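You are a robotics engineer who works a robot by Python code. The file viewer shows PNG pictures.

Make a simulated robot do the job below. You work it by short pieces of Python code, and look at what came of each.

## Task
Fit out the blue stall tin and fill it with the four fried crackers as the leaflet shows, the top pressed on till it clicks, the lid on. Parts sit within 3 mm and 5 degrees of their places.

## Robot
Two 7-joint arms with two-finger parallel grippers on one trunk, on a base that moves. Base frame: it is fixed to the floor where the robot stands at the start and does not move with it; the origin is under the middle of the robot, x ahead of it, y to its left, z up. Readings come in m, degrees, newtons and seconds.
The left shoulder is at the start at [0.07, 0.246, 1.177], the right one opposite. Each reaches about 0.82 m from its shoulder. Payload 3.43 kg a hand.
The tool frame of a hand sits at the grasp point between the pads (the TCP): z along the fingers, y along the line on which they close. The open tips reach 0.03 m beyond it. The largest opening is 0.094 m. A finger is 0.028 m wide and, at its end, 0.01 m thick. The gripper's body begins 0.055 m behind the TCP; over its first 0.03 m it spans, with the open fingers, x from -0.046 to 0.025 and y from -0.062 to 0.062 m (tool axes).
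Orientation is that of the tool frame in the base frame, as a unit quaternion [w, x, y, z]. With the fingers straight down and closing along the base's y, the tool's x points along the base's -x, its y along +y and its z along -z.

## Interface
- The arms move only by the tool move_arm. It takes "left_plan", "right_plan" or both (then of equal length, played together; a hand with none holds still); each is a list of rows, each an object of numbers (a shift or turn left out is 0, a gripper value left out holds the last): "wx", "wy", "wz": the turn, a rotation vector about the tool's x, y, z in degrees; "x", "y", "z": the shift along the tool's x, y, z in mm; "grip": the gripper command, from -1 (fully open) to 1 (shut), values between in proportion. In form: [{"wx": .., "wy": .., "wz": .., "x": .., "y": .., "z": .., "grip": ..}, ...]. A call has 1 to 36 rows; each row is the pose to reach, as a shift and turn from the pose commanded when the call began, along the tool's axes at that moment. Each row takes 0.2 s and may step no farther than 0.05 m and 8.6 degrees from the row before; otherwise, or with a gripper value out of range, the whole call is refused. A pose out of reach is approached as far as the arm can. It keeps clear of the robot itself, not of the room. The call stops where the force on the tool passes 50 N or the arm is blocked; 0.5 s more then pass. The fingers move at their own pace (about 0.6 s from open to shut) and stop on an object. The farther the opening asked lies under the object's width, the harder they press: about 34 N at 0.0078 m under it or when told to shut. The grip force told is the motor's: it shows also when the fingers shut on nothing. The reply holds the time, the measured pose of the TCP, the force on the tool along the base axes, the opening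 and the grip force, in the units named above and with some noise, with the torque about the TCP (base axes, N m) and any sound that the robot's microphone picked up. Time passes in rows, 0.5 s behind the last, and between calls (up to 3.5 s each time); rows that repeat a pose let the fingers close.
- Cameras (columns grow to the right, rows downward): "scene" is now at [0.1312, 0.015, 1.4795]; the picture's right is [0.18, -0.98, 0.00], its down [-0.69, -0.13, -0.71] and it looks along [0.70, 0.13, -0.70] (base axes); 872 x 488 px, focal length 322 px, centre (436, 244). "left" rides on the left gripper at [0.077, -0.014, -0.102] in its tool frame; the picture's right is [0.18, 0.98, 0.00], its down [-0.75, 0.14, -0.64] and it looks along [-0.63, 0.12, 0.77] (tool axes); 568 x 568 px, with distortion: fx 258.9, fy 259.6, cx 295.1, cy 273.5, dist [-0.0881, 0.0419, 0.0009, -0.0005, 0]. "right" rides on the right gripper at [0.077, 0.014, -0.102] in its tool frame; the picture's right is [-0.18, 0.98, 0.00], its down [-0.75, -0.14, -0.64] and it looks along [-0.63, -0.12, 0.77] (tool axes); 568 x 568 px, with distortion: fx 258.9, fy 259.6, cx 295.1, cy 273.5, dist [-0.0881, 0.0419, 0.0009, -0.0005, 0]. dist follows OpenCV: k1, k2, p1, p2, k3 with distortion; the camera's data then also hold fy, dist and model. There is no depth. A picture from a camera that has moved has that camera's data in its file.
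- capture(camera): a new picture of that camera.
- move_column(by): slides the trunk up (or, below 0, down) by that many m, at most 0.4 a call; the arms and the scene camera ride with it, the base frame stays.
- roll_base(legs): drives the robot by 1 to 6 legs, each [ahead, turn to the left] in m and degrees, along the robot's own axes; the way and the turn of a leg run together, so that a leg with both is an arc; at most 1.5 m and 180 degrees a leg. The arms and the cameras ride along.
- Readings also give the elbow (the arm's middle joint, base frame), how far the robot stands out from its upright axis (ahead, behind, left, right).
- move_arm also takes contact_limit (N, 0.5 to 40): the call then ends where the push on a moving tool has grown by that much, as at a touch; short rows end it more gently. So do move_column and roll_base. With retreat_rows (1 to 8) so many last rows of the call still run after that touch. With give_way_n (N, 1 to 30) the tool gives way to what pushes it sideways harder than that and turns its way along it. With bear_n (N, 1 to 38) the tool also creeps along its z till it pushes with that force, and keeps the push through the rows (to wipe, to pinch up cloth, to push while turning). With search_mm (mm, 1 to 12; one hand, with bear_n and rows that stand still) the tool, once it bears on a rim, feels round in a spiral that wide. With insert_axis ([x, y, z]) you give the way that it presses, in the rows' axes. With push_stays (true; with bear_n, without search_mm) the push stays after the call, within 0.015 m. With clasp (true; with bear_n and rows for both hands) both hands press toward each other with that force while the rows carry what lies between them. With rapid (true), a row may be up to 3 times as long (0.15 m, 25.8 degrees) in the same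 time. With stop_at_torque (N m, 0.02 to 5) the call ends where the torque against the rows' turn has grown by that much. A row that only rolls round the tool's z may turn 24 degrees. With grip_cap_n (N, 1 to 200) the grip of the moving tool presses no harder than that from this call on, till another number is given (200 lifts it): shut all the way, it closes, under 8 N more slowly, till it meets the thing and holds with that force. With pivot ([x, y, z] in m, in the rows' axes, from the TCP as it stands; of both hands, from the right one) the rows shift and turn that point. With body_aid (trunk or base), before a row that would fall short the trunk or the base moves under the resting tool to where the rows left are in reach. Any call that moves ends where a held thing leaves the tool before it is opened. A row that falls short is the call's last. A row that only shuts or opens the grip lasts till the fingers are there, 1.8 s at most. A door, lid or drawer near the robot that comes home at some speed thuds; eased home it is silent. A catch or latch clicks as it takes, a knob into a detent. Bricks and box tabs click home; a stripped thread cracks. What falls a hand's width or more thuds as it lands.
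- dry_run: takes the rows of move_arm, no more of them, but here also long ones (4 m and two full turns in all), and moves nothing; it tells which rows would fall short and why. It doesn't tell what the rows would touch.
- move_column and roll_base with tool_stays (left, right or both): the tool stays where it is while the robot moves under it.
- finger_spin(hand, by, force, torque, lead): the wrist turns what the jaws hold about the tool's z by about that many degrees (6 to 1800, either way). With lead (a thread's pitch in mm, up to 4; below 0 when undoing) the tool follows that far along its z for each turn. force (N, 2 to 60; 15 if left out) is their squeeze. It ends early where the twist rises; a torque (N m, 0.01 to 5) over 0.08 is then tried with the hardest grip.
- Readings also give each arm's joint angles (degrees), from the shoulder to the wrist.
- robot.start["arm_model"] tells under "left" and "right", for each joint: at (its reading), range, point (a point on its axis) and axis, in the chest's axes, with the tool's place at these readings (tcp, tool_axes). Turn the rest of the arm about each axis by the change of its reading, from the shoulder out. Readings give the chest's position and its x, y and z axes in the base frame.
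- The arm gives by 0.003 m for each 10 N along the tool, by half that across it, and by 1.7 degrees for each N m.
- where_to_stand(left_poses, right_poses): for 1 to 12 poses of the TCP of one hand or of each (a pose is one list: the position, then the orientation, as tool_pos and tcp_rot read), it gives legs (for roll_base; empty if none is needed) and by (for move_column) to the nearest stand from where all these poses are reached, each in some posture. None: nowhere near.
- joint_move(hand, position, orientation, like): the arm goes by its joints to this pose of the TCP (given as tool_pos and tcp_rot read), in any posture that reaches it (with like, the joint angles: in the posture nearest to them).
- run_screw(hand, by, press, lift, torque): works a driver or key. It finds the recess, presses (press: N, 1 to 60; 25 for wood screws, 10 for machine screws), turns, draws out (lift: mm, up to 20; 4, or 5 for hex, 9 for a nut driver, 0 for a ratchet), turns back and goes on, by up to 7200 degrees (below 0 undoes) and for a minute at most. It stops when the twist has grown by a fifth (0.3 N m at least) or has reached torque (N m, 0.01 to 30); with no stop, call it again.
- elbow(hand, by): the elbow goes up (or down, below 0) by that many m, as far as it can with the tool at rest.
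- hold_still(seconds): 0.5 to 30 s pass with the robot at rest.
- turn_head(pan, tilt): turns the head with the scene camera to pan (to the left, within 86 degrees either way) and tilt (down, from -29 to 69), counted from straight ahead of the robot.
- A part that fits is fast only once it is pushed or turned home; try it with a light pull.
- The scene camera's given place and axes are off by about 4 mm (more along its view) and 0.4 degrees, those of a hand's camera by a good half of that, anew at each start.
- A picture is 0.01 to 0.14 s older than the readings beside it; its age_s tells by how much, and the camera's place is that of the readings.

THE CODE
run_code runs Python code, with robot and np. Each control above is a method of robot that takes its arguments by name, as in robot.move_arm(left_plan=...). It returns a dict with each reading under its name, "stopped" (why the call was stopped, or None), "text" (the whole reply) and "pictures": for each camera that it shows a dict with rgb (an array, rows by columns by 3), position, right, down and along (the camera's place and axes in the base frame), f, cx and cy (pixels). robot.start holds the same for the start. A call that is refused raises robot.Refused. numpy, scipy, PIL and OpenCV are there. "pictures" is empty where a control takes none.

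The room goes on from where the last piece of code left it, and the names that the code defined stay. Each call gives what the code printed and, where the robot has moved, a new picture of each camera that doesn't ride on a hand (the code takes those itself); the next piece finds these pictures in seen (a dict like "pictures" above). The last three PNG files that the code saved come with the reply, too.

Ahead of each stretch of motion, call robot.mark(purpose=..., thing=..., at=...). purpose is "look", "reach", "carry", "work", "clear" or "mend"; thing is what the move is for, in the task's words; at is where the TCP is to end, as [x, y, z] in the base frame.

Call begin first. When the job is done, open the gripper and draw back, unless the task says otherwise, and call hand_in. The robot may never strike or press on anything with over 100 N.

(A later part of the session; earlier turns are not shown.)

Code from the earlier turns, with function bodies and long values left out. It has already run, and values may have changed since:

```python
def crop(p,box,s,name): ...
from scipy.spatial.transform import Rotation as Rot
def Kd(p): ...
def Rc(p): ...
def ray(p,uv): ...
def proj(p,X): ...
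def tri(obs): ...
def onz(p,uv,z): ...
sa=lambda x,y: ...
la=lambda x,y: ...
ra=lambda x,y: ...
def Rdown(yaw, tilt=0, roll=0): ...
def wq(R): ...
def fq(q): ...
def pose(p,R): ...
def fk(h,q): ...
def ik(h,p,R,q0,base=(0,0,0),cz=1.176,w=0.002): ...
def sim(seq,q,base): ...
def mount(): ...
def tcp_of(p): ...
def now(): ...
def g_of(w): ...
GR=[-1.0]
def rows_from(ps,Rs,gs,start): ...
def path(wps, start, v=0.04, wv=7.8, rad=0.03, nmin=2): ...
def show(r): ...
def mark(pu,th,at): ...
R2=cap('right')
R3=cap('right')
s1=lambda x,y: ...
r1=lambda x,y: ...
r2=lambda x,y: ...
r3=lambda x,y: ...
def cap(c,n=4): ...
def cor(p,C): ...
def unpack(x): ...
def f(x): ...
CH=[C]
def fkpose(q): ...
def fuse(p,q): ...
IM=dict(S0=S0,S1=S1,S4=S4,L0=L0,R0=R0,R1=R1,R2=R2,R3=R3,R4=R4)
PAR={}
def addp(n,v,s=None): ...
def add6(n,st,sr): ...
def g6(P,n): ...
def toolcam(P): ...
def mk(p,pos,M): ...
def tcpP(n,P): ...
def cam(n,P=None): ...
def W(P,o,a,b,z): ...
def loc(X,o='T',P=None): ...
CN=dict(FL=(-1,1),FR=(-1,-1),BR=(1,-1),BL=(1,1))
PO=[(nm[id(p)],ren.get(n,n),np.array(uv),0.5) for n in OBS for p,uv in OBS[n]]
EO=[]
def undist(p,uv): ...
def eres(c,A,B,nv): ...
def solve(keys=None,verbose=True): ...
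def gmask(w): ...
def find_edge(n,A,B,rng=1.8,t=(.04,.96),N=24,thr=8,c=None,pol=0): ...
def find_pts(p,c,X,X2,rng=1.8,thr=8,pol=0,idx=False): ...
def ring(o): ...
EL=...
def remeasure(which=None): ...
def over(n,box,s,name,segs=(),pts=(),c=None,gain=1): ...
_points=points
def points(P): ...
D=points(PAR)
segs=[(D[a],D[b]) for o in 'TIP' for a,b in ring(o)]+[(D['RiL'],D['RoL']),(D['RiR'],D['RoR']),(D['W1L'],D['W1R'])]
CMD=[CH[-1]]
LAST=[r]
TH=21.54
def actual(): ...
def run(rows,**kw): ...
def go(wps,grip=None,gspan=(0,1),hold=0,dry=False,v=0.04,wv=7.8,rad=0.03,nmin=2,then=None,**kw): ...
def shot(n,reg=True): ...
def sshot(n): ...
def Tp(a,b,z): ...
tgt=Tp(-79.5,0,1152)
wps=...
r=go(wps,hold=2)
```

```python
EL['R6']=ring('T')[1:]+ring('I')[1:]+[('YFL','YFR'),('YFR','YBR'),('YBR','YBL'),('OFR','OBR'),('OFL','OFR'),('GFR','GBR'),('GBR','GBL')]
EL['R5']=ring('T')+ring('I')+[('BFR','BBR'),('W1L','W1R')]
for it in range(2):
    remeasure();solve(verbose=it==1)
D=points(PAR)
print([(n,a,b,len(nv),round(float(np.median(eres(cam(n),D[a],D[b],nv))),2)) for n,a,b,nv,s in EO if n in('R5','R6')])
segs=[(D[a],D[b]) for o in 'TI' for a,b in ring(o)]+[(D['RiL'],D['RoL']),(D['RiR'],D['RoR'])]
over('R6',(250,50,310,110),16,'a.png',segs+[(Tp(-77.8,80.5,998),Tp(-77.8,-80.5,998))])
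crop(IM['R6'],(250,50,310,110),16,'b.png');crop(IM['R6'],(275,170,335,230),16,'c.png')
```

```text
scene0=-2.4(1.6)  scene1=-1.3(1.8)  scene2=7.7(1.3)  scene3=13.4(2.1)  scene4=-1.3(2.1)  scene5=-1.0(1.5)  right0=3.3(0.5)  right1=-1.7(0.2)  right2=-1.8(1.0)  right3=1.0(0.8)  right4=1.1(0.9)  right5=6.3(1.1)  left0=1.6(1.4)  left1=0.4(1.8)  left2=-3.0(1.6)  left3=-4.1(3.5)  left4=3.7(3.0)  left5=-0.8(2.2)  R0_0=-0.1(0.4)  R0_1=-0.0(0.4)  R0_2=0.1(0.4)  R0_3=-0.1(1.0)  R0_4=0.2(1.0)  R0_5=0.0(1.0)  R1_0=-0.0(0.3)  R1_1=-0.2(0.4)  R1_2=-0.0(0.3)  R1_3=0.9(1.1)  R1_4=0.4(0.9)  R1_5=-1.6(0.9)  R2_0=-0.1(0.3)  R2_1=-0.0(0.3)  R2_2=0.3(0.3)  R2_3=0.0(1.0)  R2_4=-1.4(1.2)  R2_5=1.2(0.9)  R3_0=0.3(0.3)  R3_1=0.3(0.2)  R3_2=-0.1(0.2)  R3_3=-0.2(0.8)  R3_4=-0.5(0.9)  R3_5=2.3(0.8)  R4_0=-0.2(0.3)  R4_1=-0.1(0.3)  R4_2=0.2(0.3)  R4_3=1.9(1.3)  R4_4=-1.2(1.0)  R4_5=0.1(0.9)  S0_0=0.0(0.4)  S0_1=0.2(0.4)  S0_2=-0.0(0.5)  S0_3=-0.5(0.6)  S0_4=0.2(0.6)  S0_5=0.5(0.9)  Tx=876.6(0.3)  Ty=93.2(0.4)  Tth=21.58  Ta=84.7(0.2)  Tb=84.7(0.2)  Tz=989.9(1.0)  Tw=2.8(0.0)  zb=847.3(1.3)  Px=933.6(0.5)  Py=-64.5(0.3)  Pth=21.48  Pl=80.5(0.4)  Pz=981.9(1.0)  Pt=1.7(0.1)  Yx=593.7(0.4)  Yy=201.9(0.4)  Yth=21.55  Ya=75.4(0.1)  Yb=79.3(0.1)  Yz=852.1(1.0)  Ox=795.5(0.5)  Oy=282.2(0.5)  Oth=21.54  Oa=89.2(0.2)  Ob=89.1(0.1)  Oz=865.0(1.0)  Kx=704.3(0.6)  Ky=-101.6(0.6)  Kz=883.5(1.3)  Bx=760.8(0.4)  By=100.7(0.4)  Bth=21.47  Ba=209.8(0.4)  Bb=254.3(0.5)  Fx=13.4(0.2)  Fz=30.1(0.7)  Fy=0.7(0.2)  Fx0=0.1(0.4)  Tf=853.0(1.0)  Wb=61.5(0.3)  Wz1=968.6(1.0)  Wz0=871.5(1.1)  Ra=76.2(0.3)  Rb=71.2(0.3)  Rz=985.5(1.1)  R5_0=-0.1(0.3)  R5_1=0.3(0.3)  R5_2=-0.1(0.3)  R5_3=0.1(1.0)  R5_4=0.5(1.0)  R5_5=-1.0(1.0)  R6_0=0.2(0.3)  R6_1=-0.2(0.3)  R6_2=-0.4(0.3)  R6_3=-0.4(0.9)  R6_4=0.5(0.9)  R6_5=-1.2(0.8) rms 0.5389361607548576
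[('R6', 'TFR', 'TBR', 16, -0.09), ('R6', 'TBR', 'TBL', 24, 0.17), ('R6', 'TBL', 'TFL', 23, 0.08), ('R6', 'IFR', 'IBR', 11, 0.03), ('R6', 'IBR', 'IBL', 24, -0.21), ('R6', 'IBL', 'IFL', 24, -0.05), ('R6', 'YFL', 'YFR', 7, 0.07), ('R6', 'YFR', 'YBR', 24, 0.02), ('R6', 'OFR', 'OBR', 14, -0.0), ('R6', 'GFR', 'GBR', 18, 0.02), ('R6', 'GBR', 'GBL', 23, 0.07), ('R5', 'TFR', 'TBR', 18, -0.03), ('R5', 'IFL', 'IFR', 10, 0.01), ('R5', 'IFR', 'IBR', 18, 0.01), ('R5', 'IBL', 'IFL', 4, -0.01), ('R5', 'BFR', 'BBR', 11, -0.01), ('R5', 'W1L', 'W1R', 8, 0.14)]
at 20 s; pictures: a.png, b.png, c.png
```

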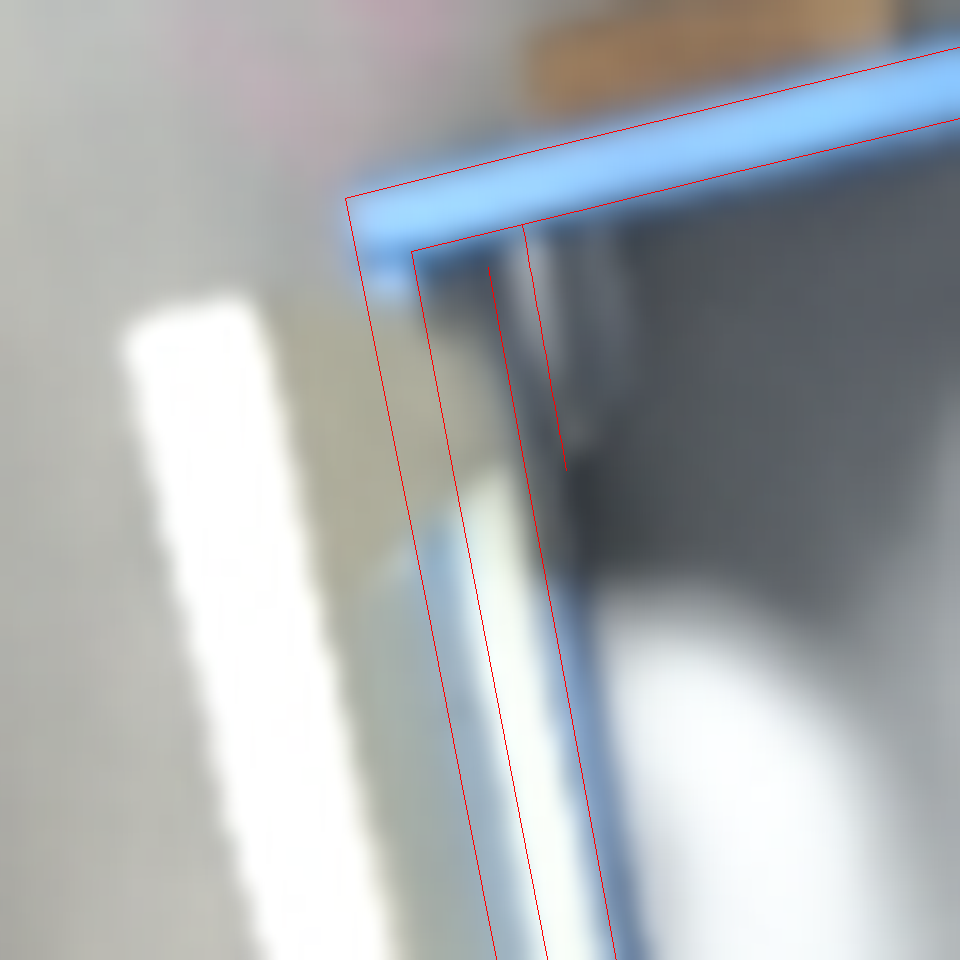

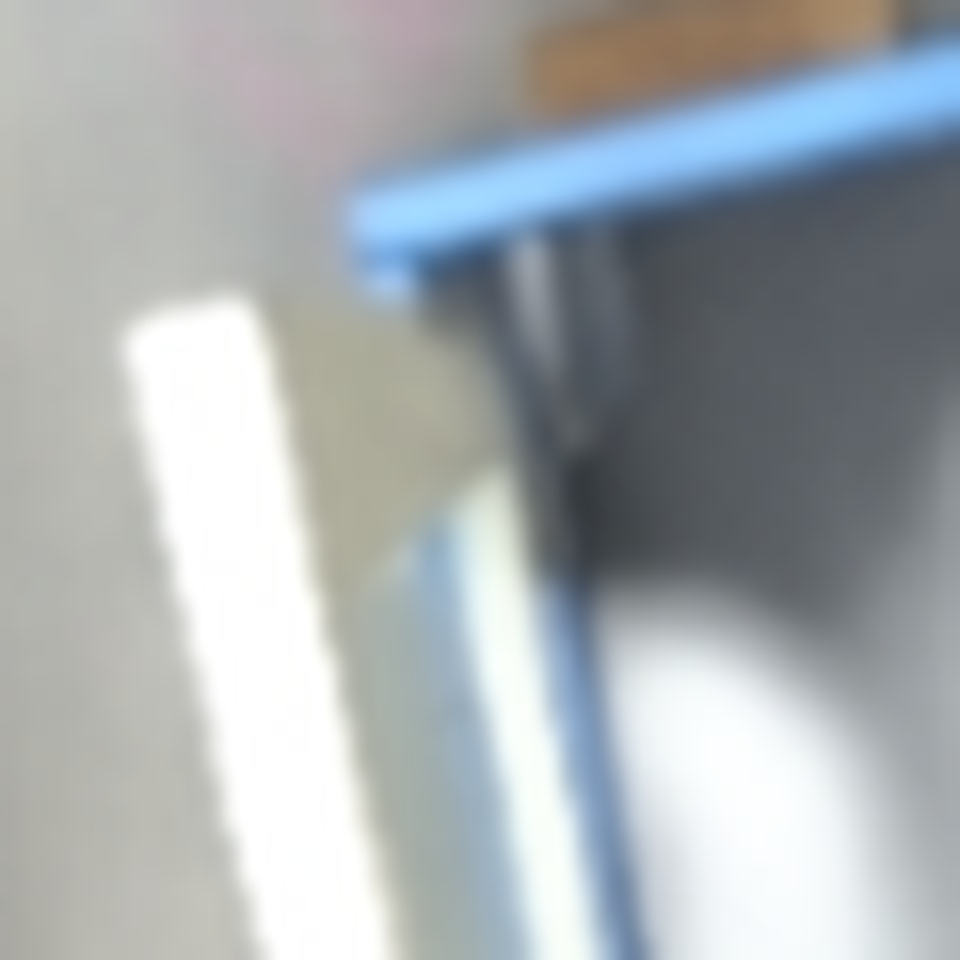

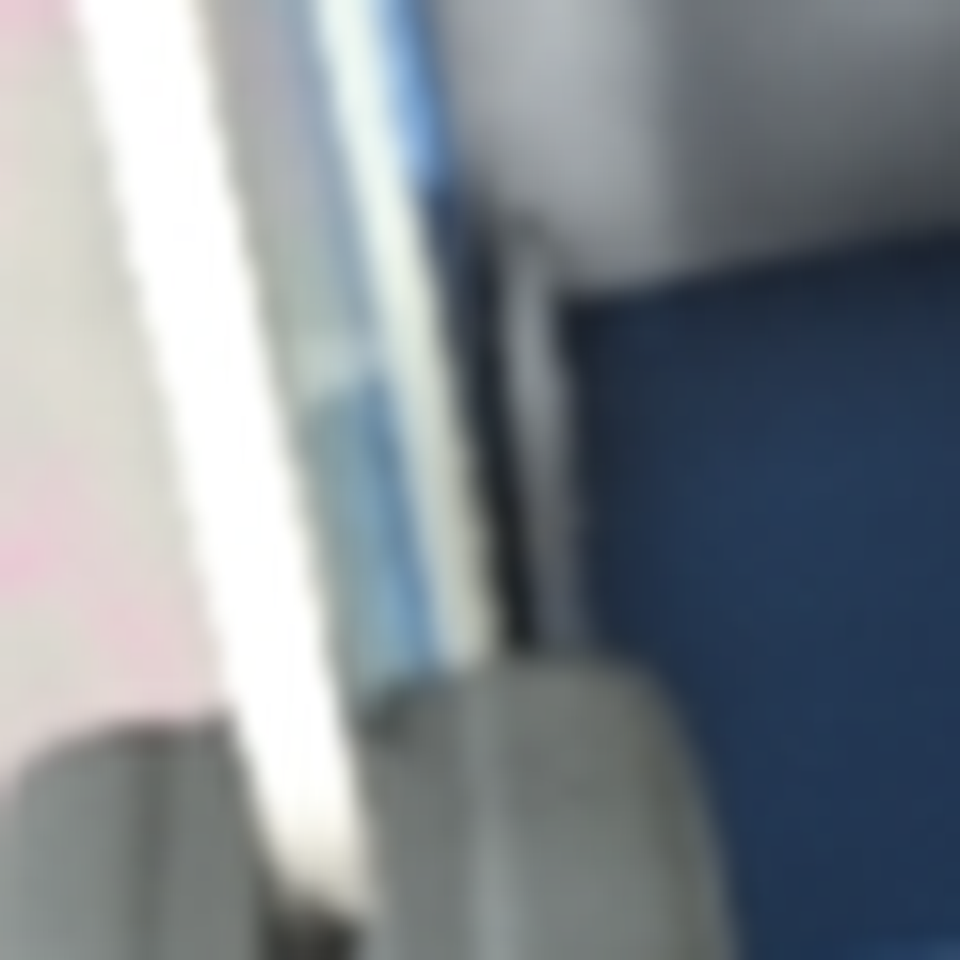

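```python
def onT(n,uv,axis,val):
    o,v=ray(cam(n),uv);lo=loc(o);lv=loc(o+v)-lo;t=(val/1000-lo[axis])/lv[axis];return (lo+t*lv)*1000
print('R6 bottom corner',onT('R6',(250+487/16,50+335/16),2,998),' top corner',onT('R6',(250+253/16,50+292/16),2,1132),onT('R6',(250+125/16,50+322/16),2,1132))
uv=find_edge('R6',Tp(-78.3,78,998),Tp(-78.3,-78,998),rng=1.5)
print(np.array([onT('R6',u,2,998)[:2] for u in uv]).round(1).tolist())
for b in (80,-81):
    uv=find_edge('S6',Tp(-80,b,1000),Tp(-80,b,1130),rng=1.5,N=12);print(b,np.array([onT('S6',u,0,-78 if b>0 else -81.5)[1:] for u in uv]).round(1).tolist())
for z in (998,1132):
    uv=find_edge('S6',Tp(-80,78,z),Tp(-80,-78,z),rng=1.5,N=12);print(z,np.array([onT('S6',u,0,-78 if z>1000 else -81.5)[1:] for u in uv]).round(1).tolist())
uv=find_edge('S6',Tp(-84.5,-84.5,870),Tp(-84.5,-84.5,985),rng=1.5,N=12);print('tin R edge',np.array([onT('S6',u,0,-84.5)[1:] for u in uv]).round(1).tolist())
print('R5 bottom/top corner',onT('R5',(696/2.5,172/2.5),2,848),onT('R5',(664/2.5,172/2.5),2,982))
a,B=tcpP('R6',PAR);print(loc(a)*1000,loc(a+B.apply([0,0,.154]))*1000)
a,B=tcpP('R5',PAR);print(loc(a)*1000,loc(a+B.apply([0,0,.154]))*1000)
crop(IM['R5'],(250,50,310,110),16,'b.png')
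```

```text
R6 bottom corner [-78.4907  77.8545 998.    ]  top corner [ -77.4013   80.6479 1132.    ] [ -80.5452   80.6841 1132.    ]
[[-78.5, 71.8], [-78.8, 65.5], [-78.7, 59.3], [-78.5, 53.0], [-78.6, 46.8], [-79.0, 40.6], [-78.7, 34.3], [-78.7, 28.1], [-78.7, 21.8], [-78.8, 15.6], [-78.9, 9.4], [-78.9, 3.1], [-78.8, -3.1], [-79.1, -9.4], [-78.9, -15.6], [-78.7, -21.8], [-78.7, -28.1], [-78.7, -34.3], [-78.7, -40.6]]
80 [[79.2, 1003.2], [79.4, 1014.1], [79.0, 1024.9], [79.4, 1036.0], [79.6, 1046.9], [79.2, 1057.8], [79.8, 1068.8], [79.8, 1079.7], [79.4, 1090.6], [80.2, 1101.6], [79.8, 1112.5], [80.2, 1123.5]]
-81 [[-82.9, 1016.2], [-83.3, 1026.9], [-82.3, 1038.2], [-82.0, 1060.1], [-77.8, 1115.9], [-80.3, 1125.8]]
998 [[72.4, 1001.0], [59.4, 1000.4], [46.5, 1001.0], [33.5, 1001.3], [20.5, 1001.0], [7.6, 1001.3], [-5.5, 1001.0], [-18.4, 1001.4], [-31.4, 1001.1], [-44.3, 1001.4], [-57.4, 1001.1], [-70.3, 1001.4]]
1132 [[32.4, 1133.6], [-19.7, 1133.7], [-32.8, 1133.7], [-59.7, 1131.2], [-72.6, 1131.7]]
tin R edge [[-86.6, 873.4], [-86.3, 883.2], [-85.7, 893.2], [-86.5, 902.3], [-85.6, 912.4], [-86.2, 921.8], [-86.2, 931.4], [-85.1, 941.6], [-86.4, 950.5], [-85.3, 960.7], [-86.4, 969.8], [-85.8, 979.7]]
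R5 bottom/top corner [  76.0088 -166.8896  848.    ] [  76.1442 -168.9942  982.    ]
[ -79.1257   -0.1394 1152.1768] [-79.8963  -0.5786 998.1793]
[  -4.6311 -167.5347 1002.1052] [  -4.0875 -166.9121  848.1074]
at 20 s; pictures: b.png
```

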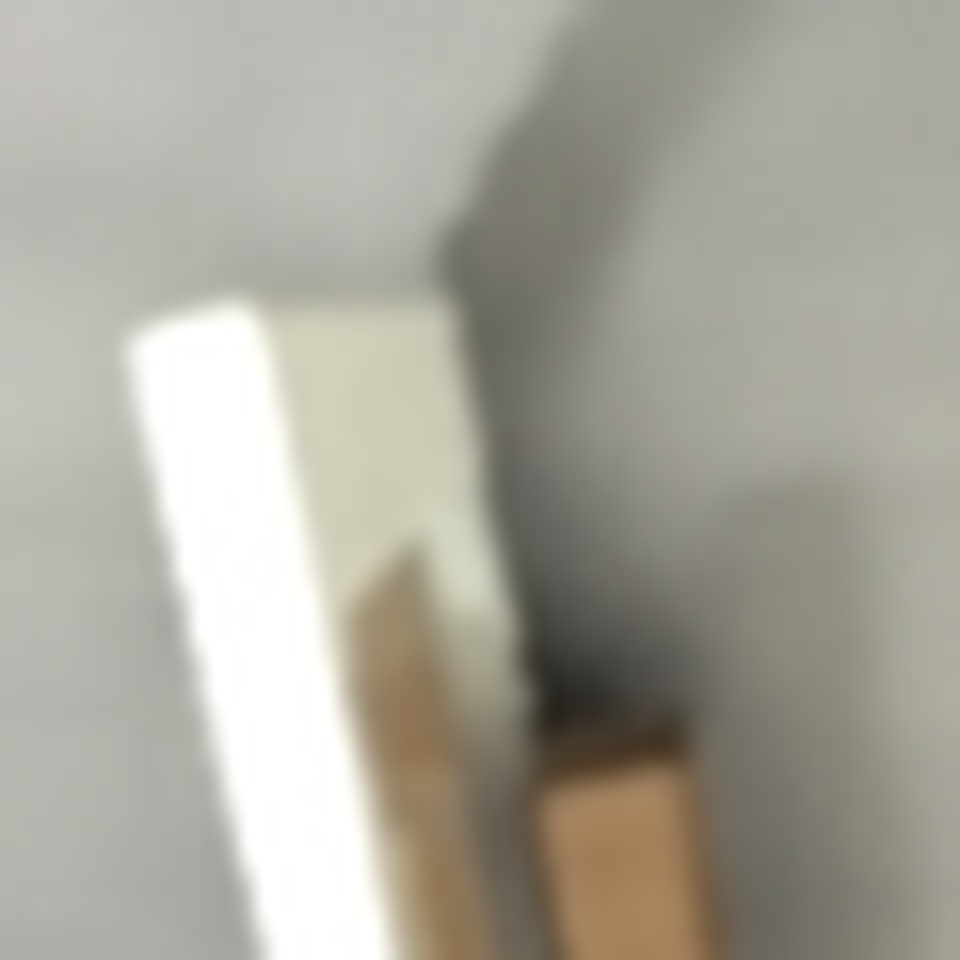

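```python
AX=Rot.from_euler('z',TH,degrees=True)
def rel(d=(0,0,0),w=(0,0,0),frm=None):
    p,R=CMD[0] if frm is None else frm
    return p+AX.apply(np.array(d)/1000),Rot.from_rotvec(AX.apply(w),degrees=True)*R
def regi(n,edges,rngs=(1.5,1.5)):
    EL[n]=edges
    for it in rngs:
        remeasure([n]);solve([f'{n}_{i}' for i in range(6)],verbose=False)
    D=points(PAR);print(n,g6(PAR,n+'_')*1000,[(a,b,len(nv),round(float(np.median(eres(cam(n),D[a],D[b],nv))),2)) for m,a,b,nv,s in EO if m==n])
r=go([rel((-0.6,-0.2,-6),(0.8,-0.5,0))],nmin=3)
shot('R7');sshot('S7');regi('R7',EL['R6'])
uv=find_edge('R7',Tp(-78,78,992),Tp(-78,-78,992),rng=1.5)
print(np.array([onT('R7',u,2,992)[:2] for u in uv]).round(1).tolist())
over('R7',(250,50,310,110),16,'a.png',segs+[(Tp(-78,80.5,992),Tp(-78,-80.5,992))])
crop(IM['S7'],(400,190,500,245),13,'b.png')
```

```text
t 20.5 stop None pos [0.8017, 0.0639, 1.1457] F [-0.2, -0.3, -1.3] T [0.02, 0.02, 0.0] w 0.0021 gf 20.4 q [148.1, 56.7, 38.7, 89.7, 81.9, 111.1, -89.7]
  >> right joints allow a turn about the tool's z of: [260.0, -80.0]
  actual [0.8029 0.0633 1.1469] tin frame [ -79.5657   -0.7277 1146.9435] err mm [ 0.6208 -0.2903  0.9435] deg [-0.1324 -0.0966 -0.045 ] chest [0.164, 0.0561, 1.1772] [-0.757, 0.083]
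R7 [-0.0018  0.1257 -0.5399 -1.2605  0.8005 -0.3801] [('TFR', 'TBR', 15, -0.03), ('TBR', 'TBL', 24, 0.2), ('TBL', 'TFL', 24, -0.09), ('IFR', 'IBR', 9, 0.07), ('IBR', 'IBL', 24, -0.22), ('IBL', 'IFL', 24, 0.01), ('YFL', 'YFR', 7, 0.18), ('YFR', 'YBR', 24, -0.01), ('OFR', 'OBR', 16, -0.11), ('GFR', 'GBR', 20, -0.02), ('GBR', 'GBL', 24, 0.1)]
[[-76.9, 71.7], [-77.0, 65.5], [-77.6, 59.3], [-77.3, 53.0], [-77.7, 46.8], [-77.5, 40.5], [-77.4, 34.3], [-77.4, 28.1], [-77.3, 21.8], [-77.3, 15.6], [-77.3, 9.4], [-77.2, 3.1], [-77.4, -3.1], [-77.4, -9.4], [-77.3, -15.6], [-77.1, -21.8], [-77.2, -28.1], [-77.2, -34.3]]
at 20 s; pictures: scene, a.png, b.png
```

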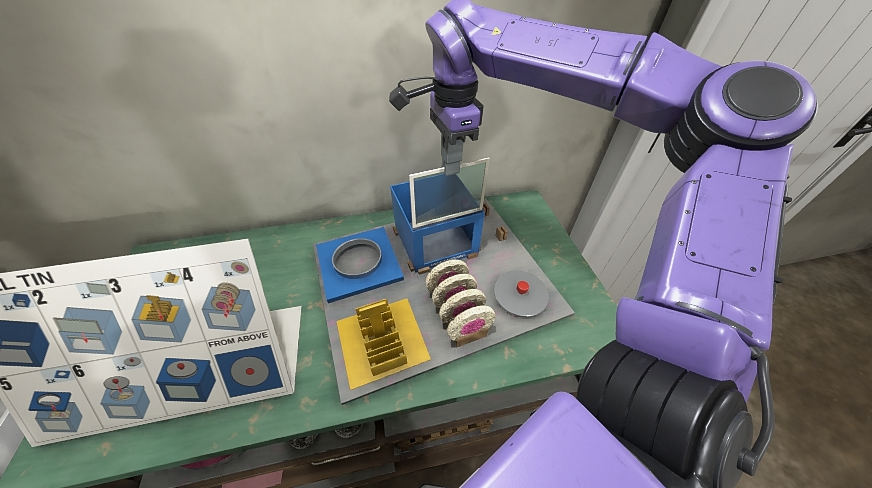

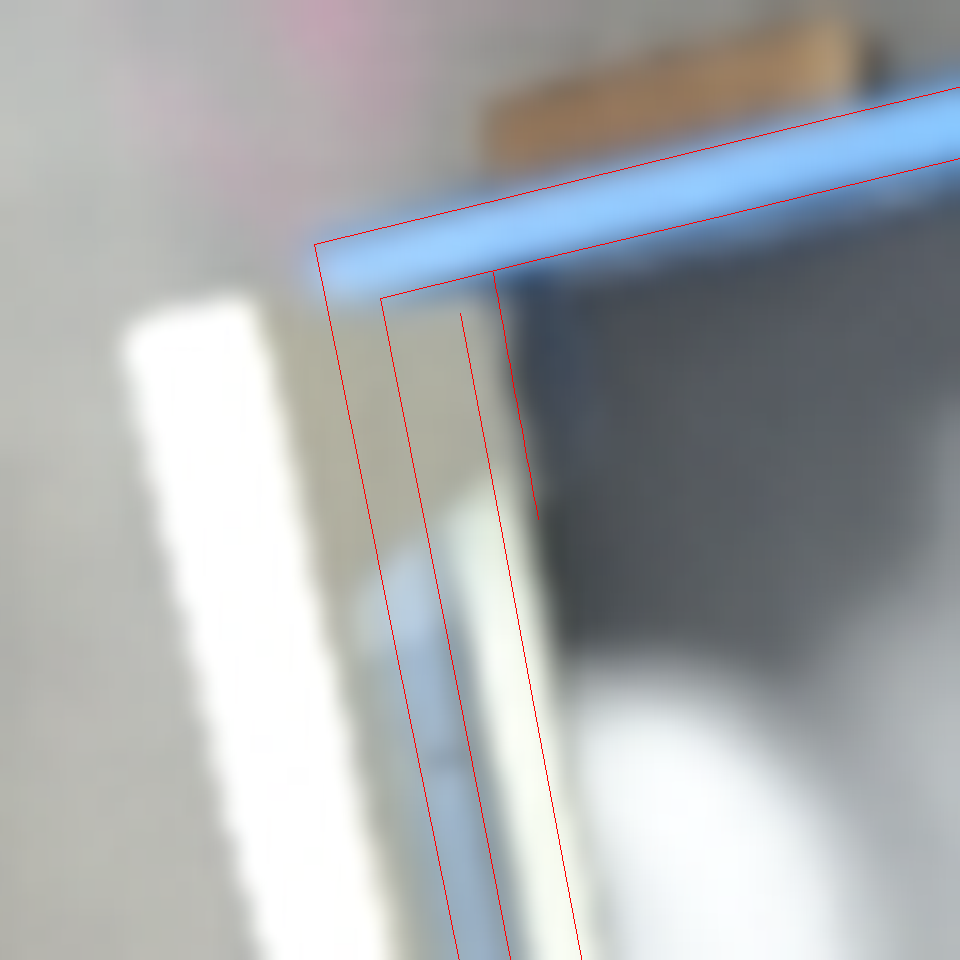

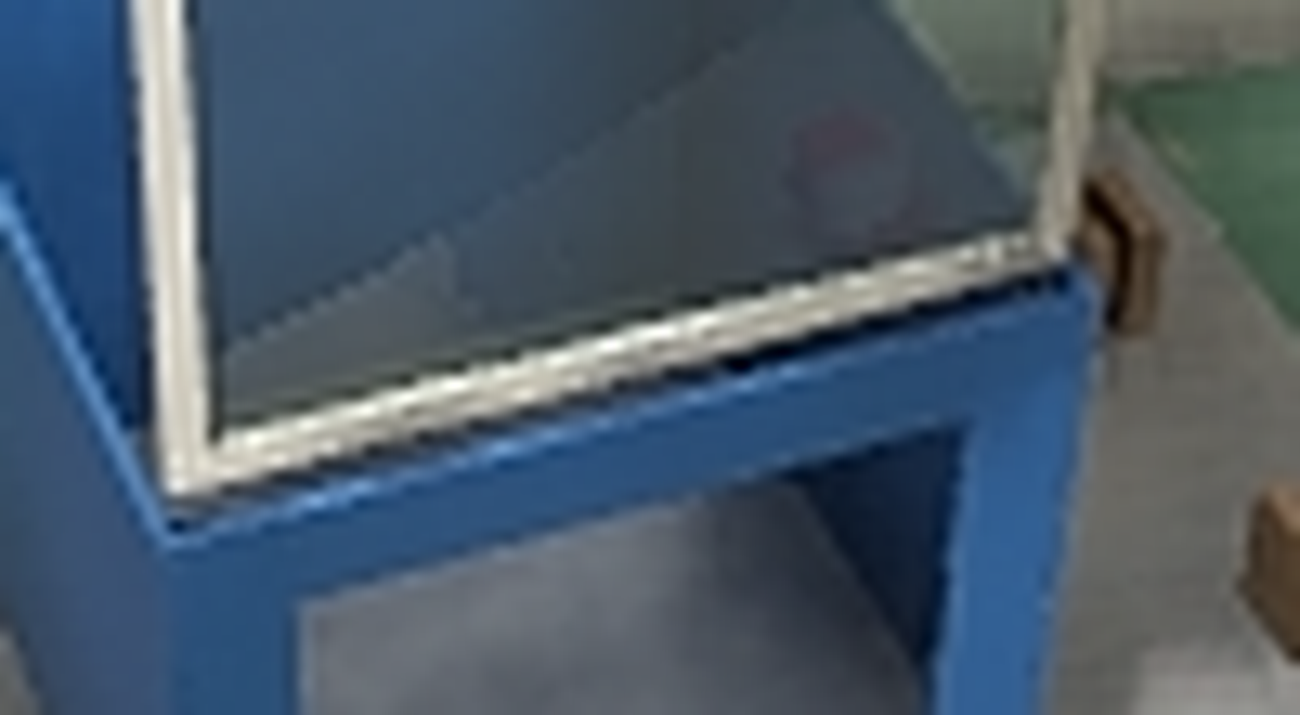

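```python
def steps(lst,grip=None,**kw):
    ps=[];Rs=[]
    for e in lst:
        p,R=rel(*e) if len(e)==2 else rel(e);ps.append(p);Rs.append(R)
    return run(rows_from(ps,Rs,grip if grip is not None else [None]*len(ps),CMD[0]),**kw)
r=steps([(-0.3,-0.6,-1.5),(-0.6,-0.6,-3.5),(-1.4,-0.6,-5.5),(-1.6,-0.6,-8),(-1.6,-0.6,-11),(-1.4,-0.5,-15),(-1.2,-0.4,-20)],contact_limit=3)
shot('R8');sshot('S8');regi('R8',EL['R6'])
over('R8',(250,50,310,110),16,'a.png',segs)
crop(IM['S8'],(400,190,500,245),13,'b.png')
```

```text
t 22.4 stop None pos [0.8019, 0.0622, 1.1269] F [1.1, -0.5, 0.3] T [0.01, -0.01, 0.0] w 0.0021 gf 20.7 q [146.7, 58.4, 38.6, 91.9, 81.4, 108.5, -87.4]
  >> right joints allow a turn about the tool's z of: [260.0, -80.0]
  actual [0.8015 0.0627 1.1267] tin frame [ -81.0917   -0.8268 1126.6685] err mm [ 0.2075 -0.131   0.6685] deg [-0.1927 -0.0275 -0.0717] chest [0.1639, 0.0561, 1.1772] [-0.757, 0.083]
R8 [ 0.2435 -0.2128 -0.5016 -0.878   0.545  -0.0786] [('TFR', 'TBR', 12, -0.2), ('TBR', 'TBL', 24, 0.11), ('TBL', 'TFL', 21, -0.1), ('IFR', 'IBR', 11, 0.11), ('IBR', 'IBL', 24, -0.21), ('IBL', 'IFL', 23, 0.21), ('YFL', 'YFR', 6, 0.14), ('YFR', 'YBR', 24, 0.0), ('OFR', 'OBR', 13, -0.0), ('GFR', 'GBR', 10, 0.01), ('GBR', 'GBL', 24, 0.1)]
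at 22 s; pictures: scene, a.png, b.png
```

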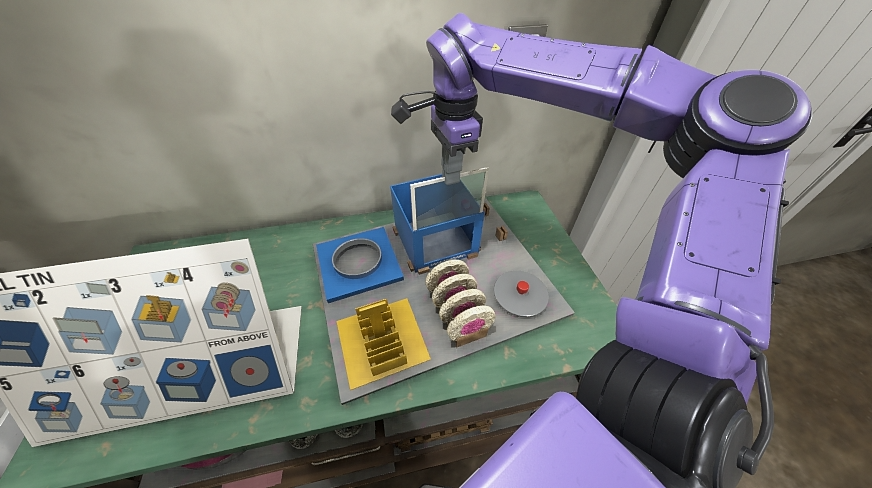

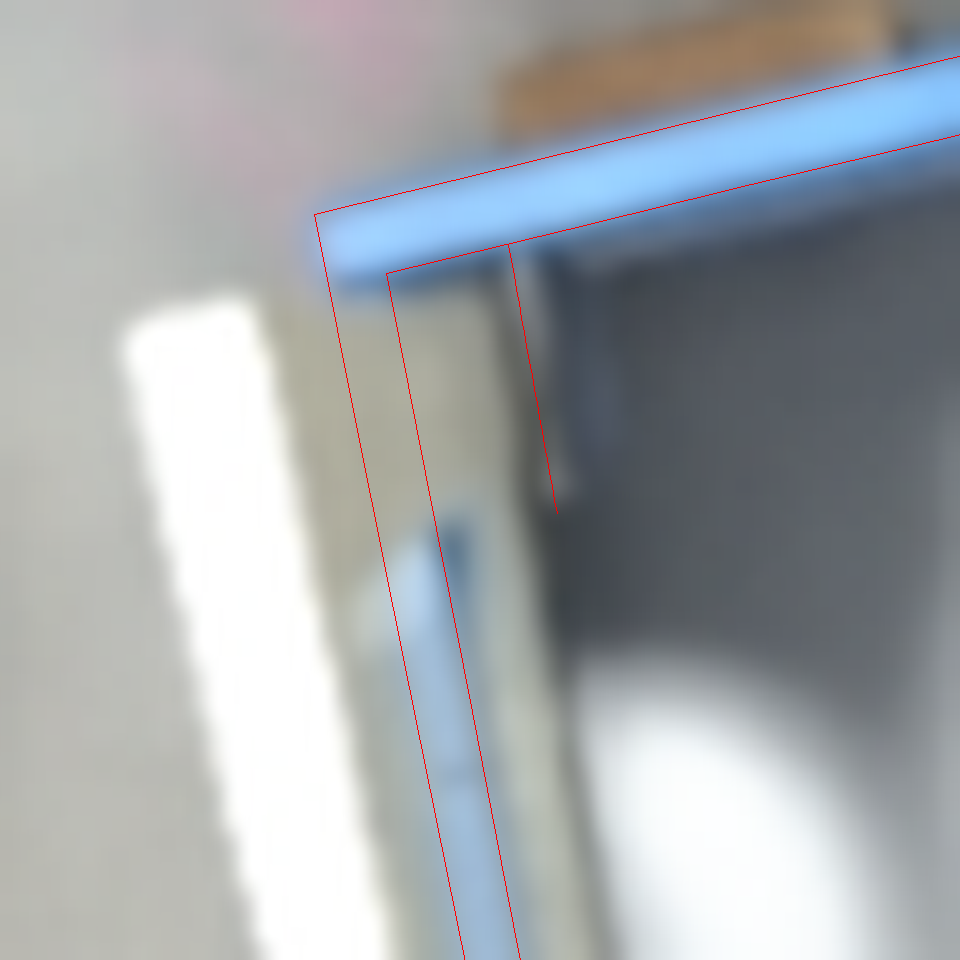

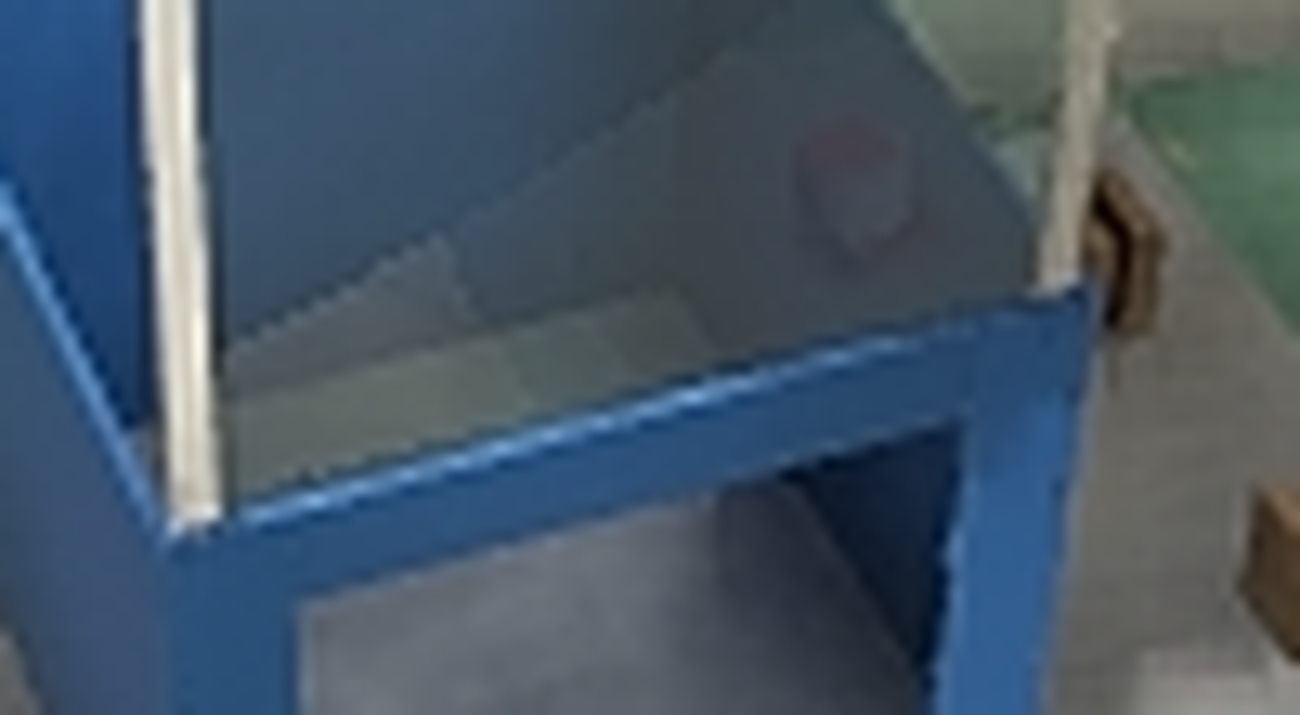

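```python
zs=[-8,-20,-35,-50,-65,-80,-92,-99,-102,-104,-105.5,-106.5]
r=steps([((1.2*min(1,z/-50),0.7*min(1,z/-50),z),(-0.55*min(1,z/-50),0.4*min(1,z/-50),0)) for z in zs],contact_limit=4)
shot('R9');sshot('S9')
crop(IM['R9'],(0,0,568,400),2.5,'a.png');crop(IM['S9'],(380,150,510,280),8,'b.png')
```

```text
t 27.4 stop None pos [0.801, 0.064, 1.0209] F [0.8, -1.0, 1.9] T [-0.02, -0.03, 0.06] w 0.0021 gf 21.0 q [135.7, 62.0, 38.1, 96.8, 80.5, 93.7, -77.9]
  >> right joints allow a turn about the tool's z of: [250.0, -90.0]
  actual [0.8025 0.0639 1.0217] tin frame [ -79.7467   -0.0038 1021.7018] err mm [0.2964 0.0373 2.2018] deg [-0.1209 -0.2502 -0.0424] chest [0.1638, 0.0559, 1.1772] [-0.757, 0.083]
at 27 s; pictures: scene, a.png, b.png
```

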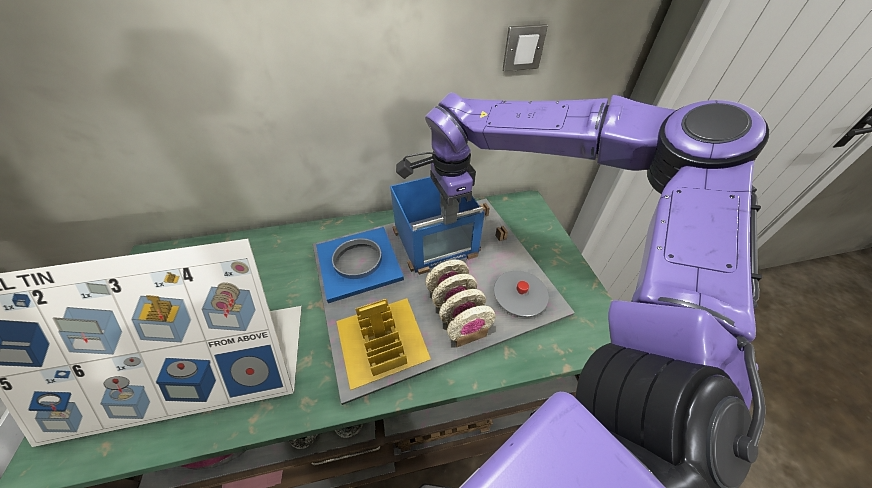

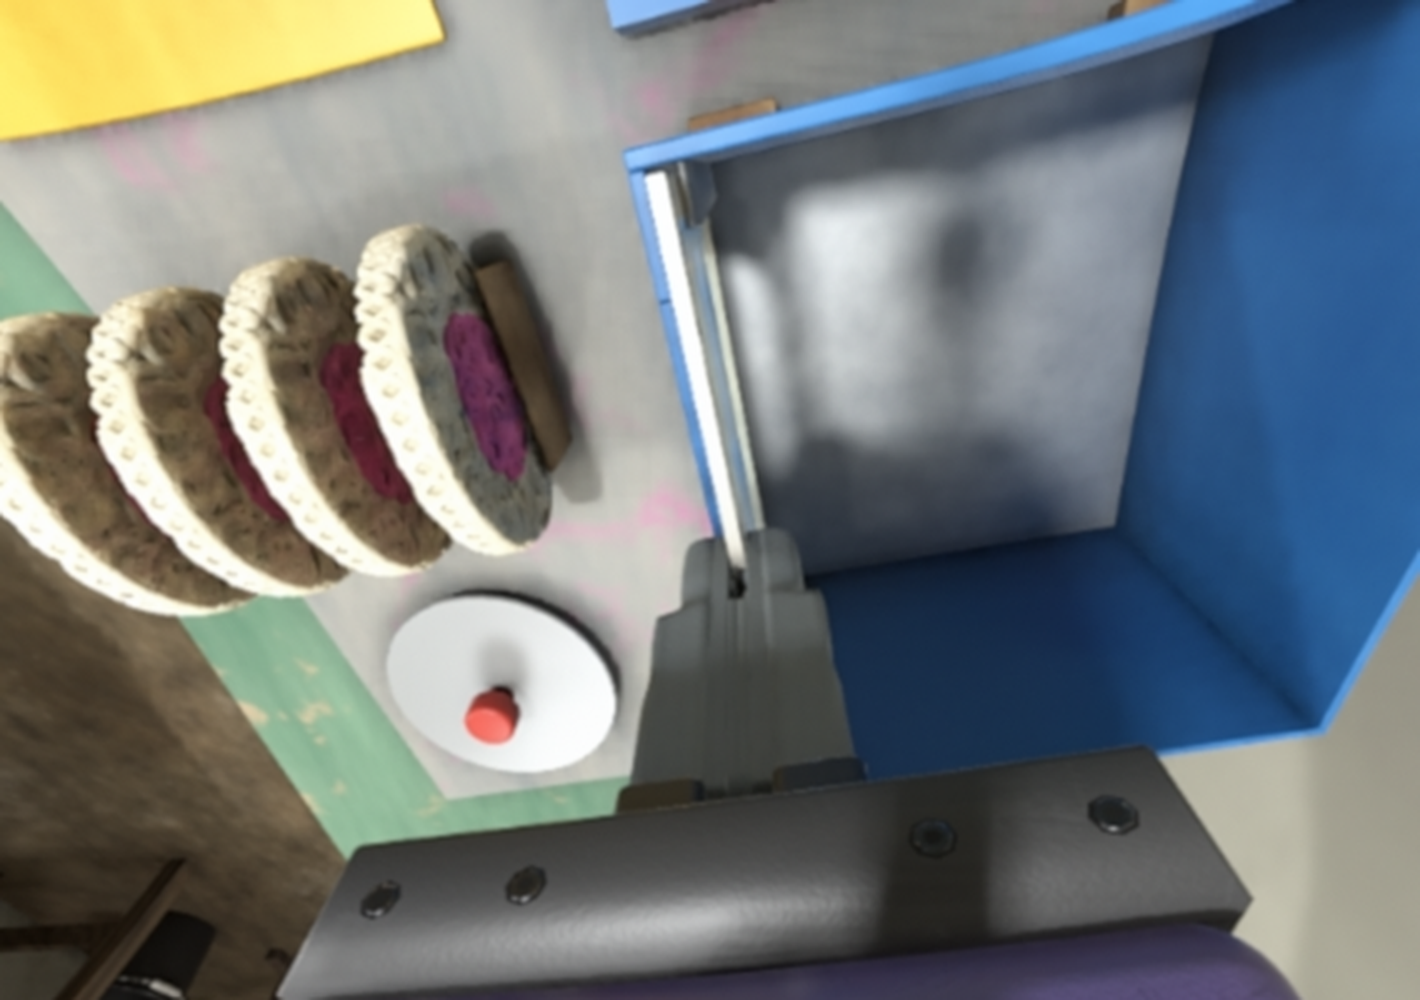

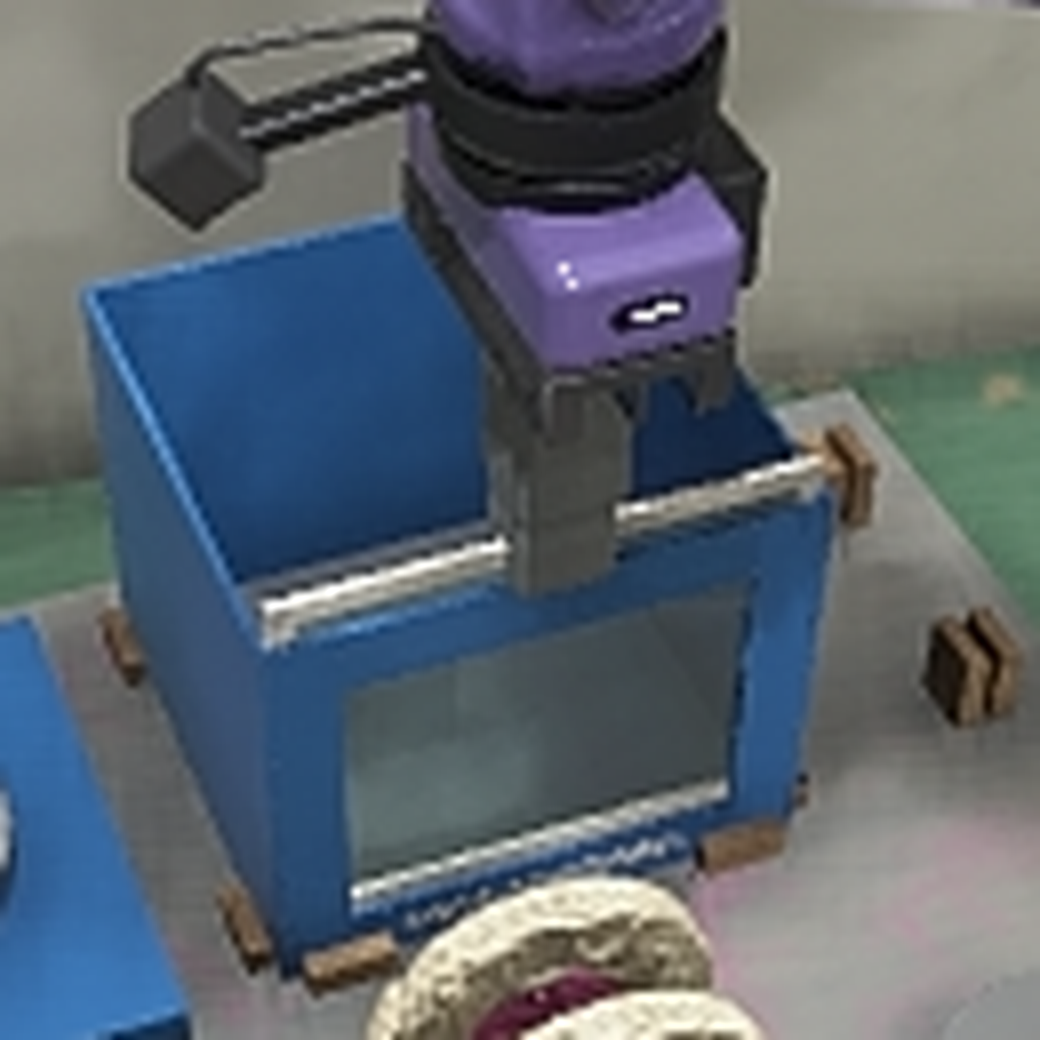

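```python
def triN(obs,o='T'):
    X,e=tri([(cam(n),uv) for n,uv in obs]);return loc(X,o)*1000,e
print('hR',triN([('R2',(750/2.5,337/2.5)),('R1',(170+468/5.5,185+180/5.5)),('R3',(80/2.5,628/2.5)),('R4',(230/2.5,967/2.5)),('R0',(260+1120/5,150+636/5))],'Y'))
print('hL',triN([('R2',(781/2.5,166/2.5)),('R1',(170+660/5.5,185+193/5.5)),('R4',(154/2.5,974/2.5)),('R0',(260+1262/5,150+579/5))],'Y'))
def Yp(a,b,z): return W(PAR,'Y',a/1000,b/1000,z/1000)
crop(R2,(220,15,400,185),8,'a.png');crop(R3,(0,110,150,270),8,'b.png');crop(IM['S9'],(330,290,440,395),11,'c.png')
```

```text
hR (array([ -0.3947, -23.2857, 978.8568]), [array([-1. , -0.2]), array([ 0.2, -0.6]), array([-0.2,  0.3]), array([-1.2, -0.3]), array([-0.7,  0.5])])
hL (array([ -0.5034,  24.2916, 978.7129]), [array([ 1.2, -1.2]), array([-0.6, -0.2]), array([ 1.2, -0.3]), array([0.8, 0.2])])
at 27 s; pictures: a.png, b.png, c.png
```

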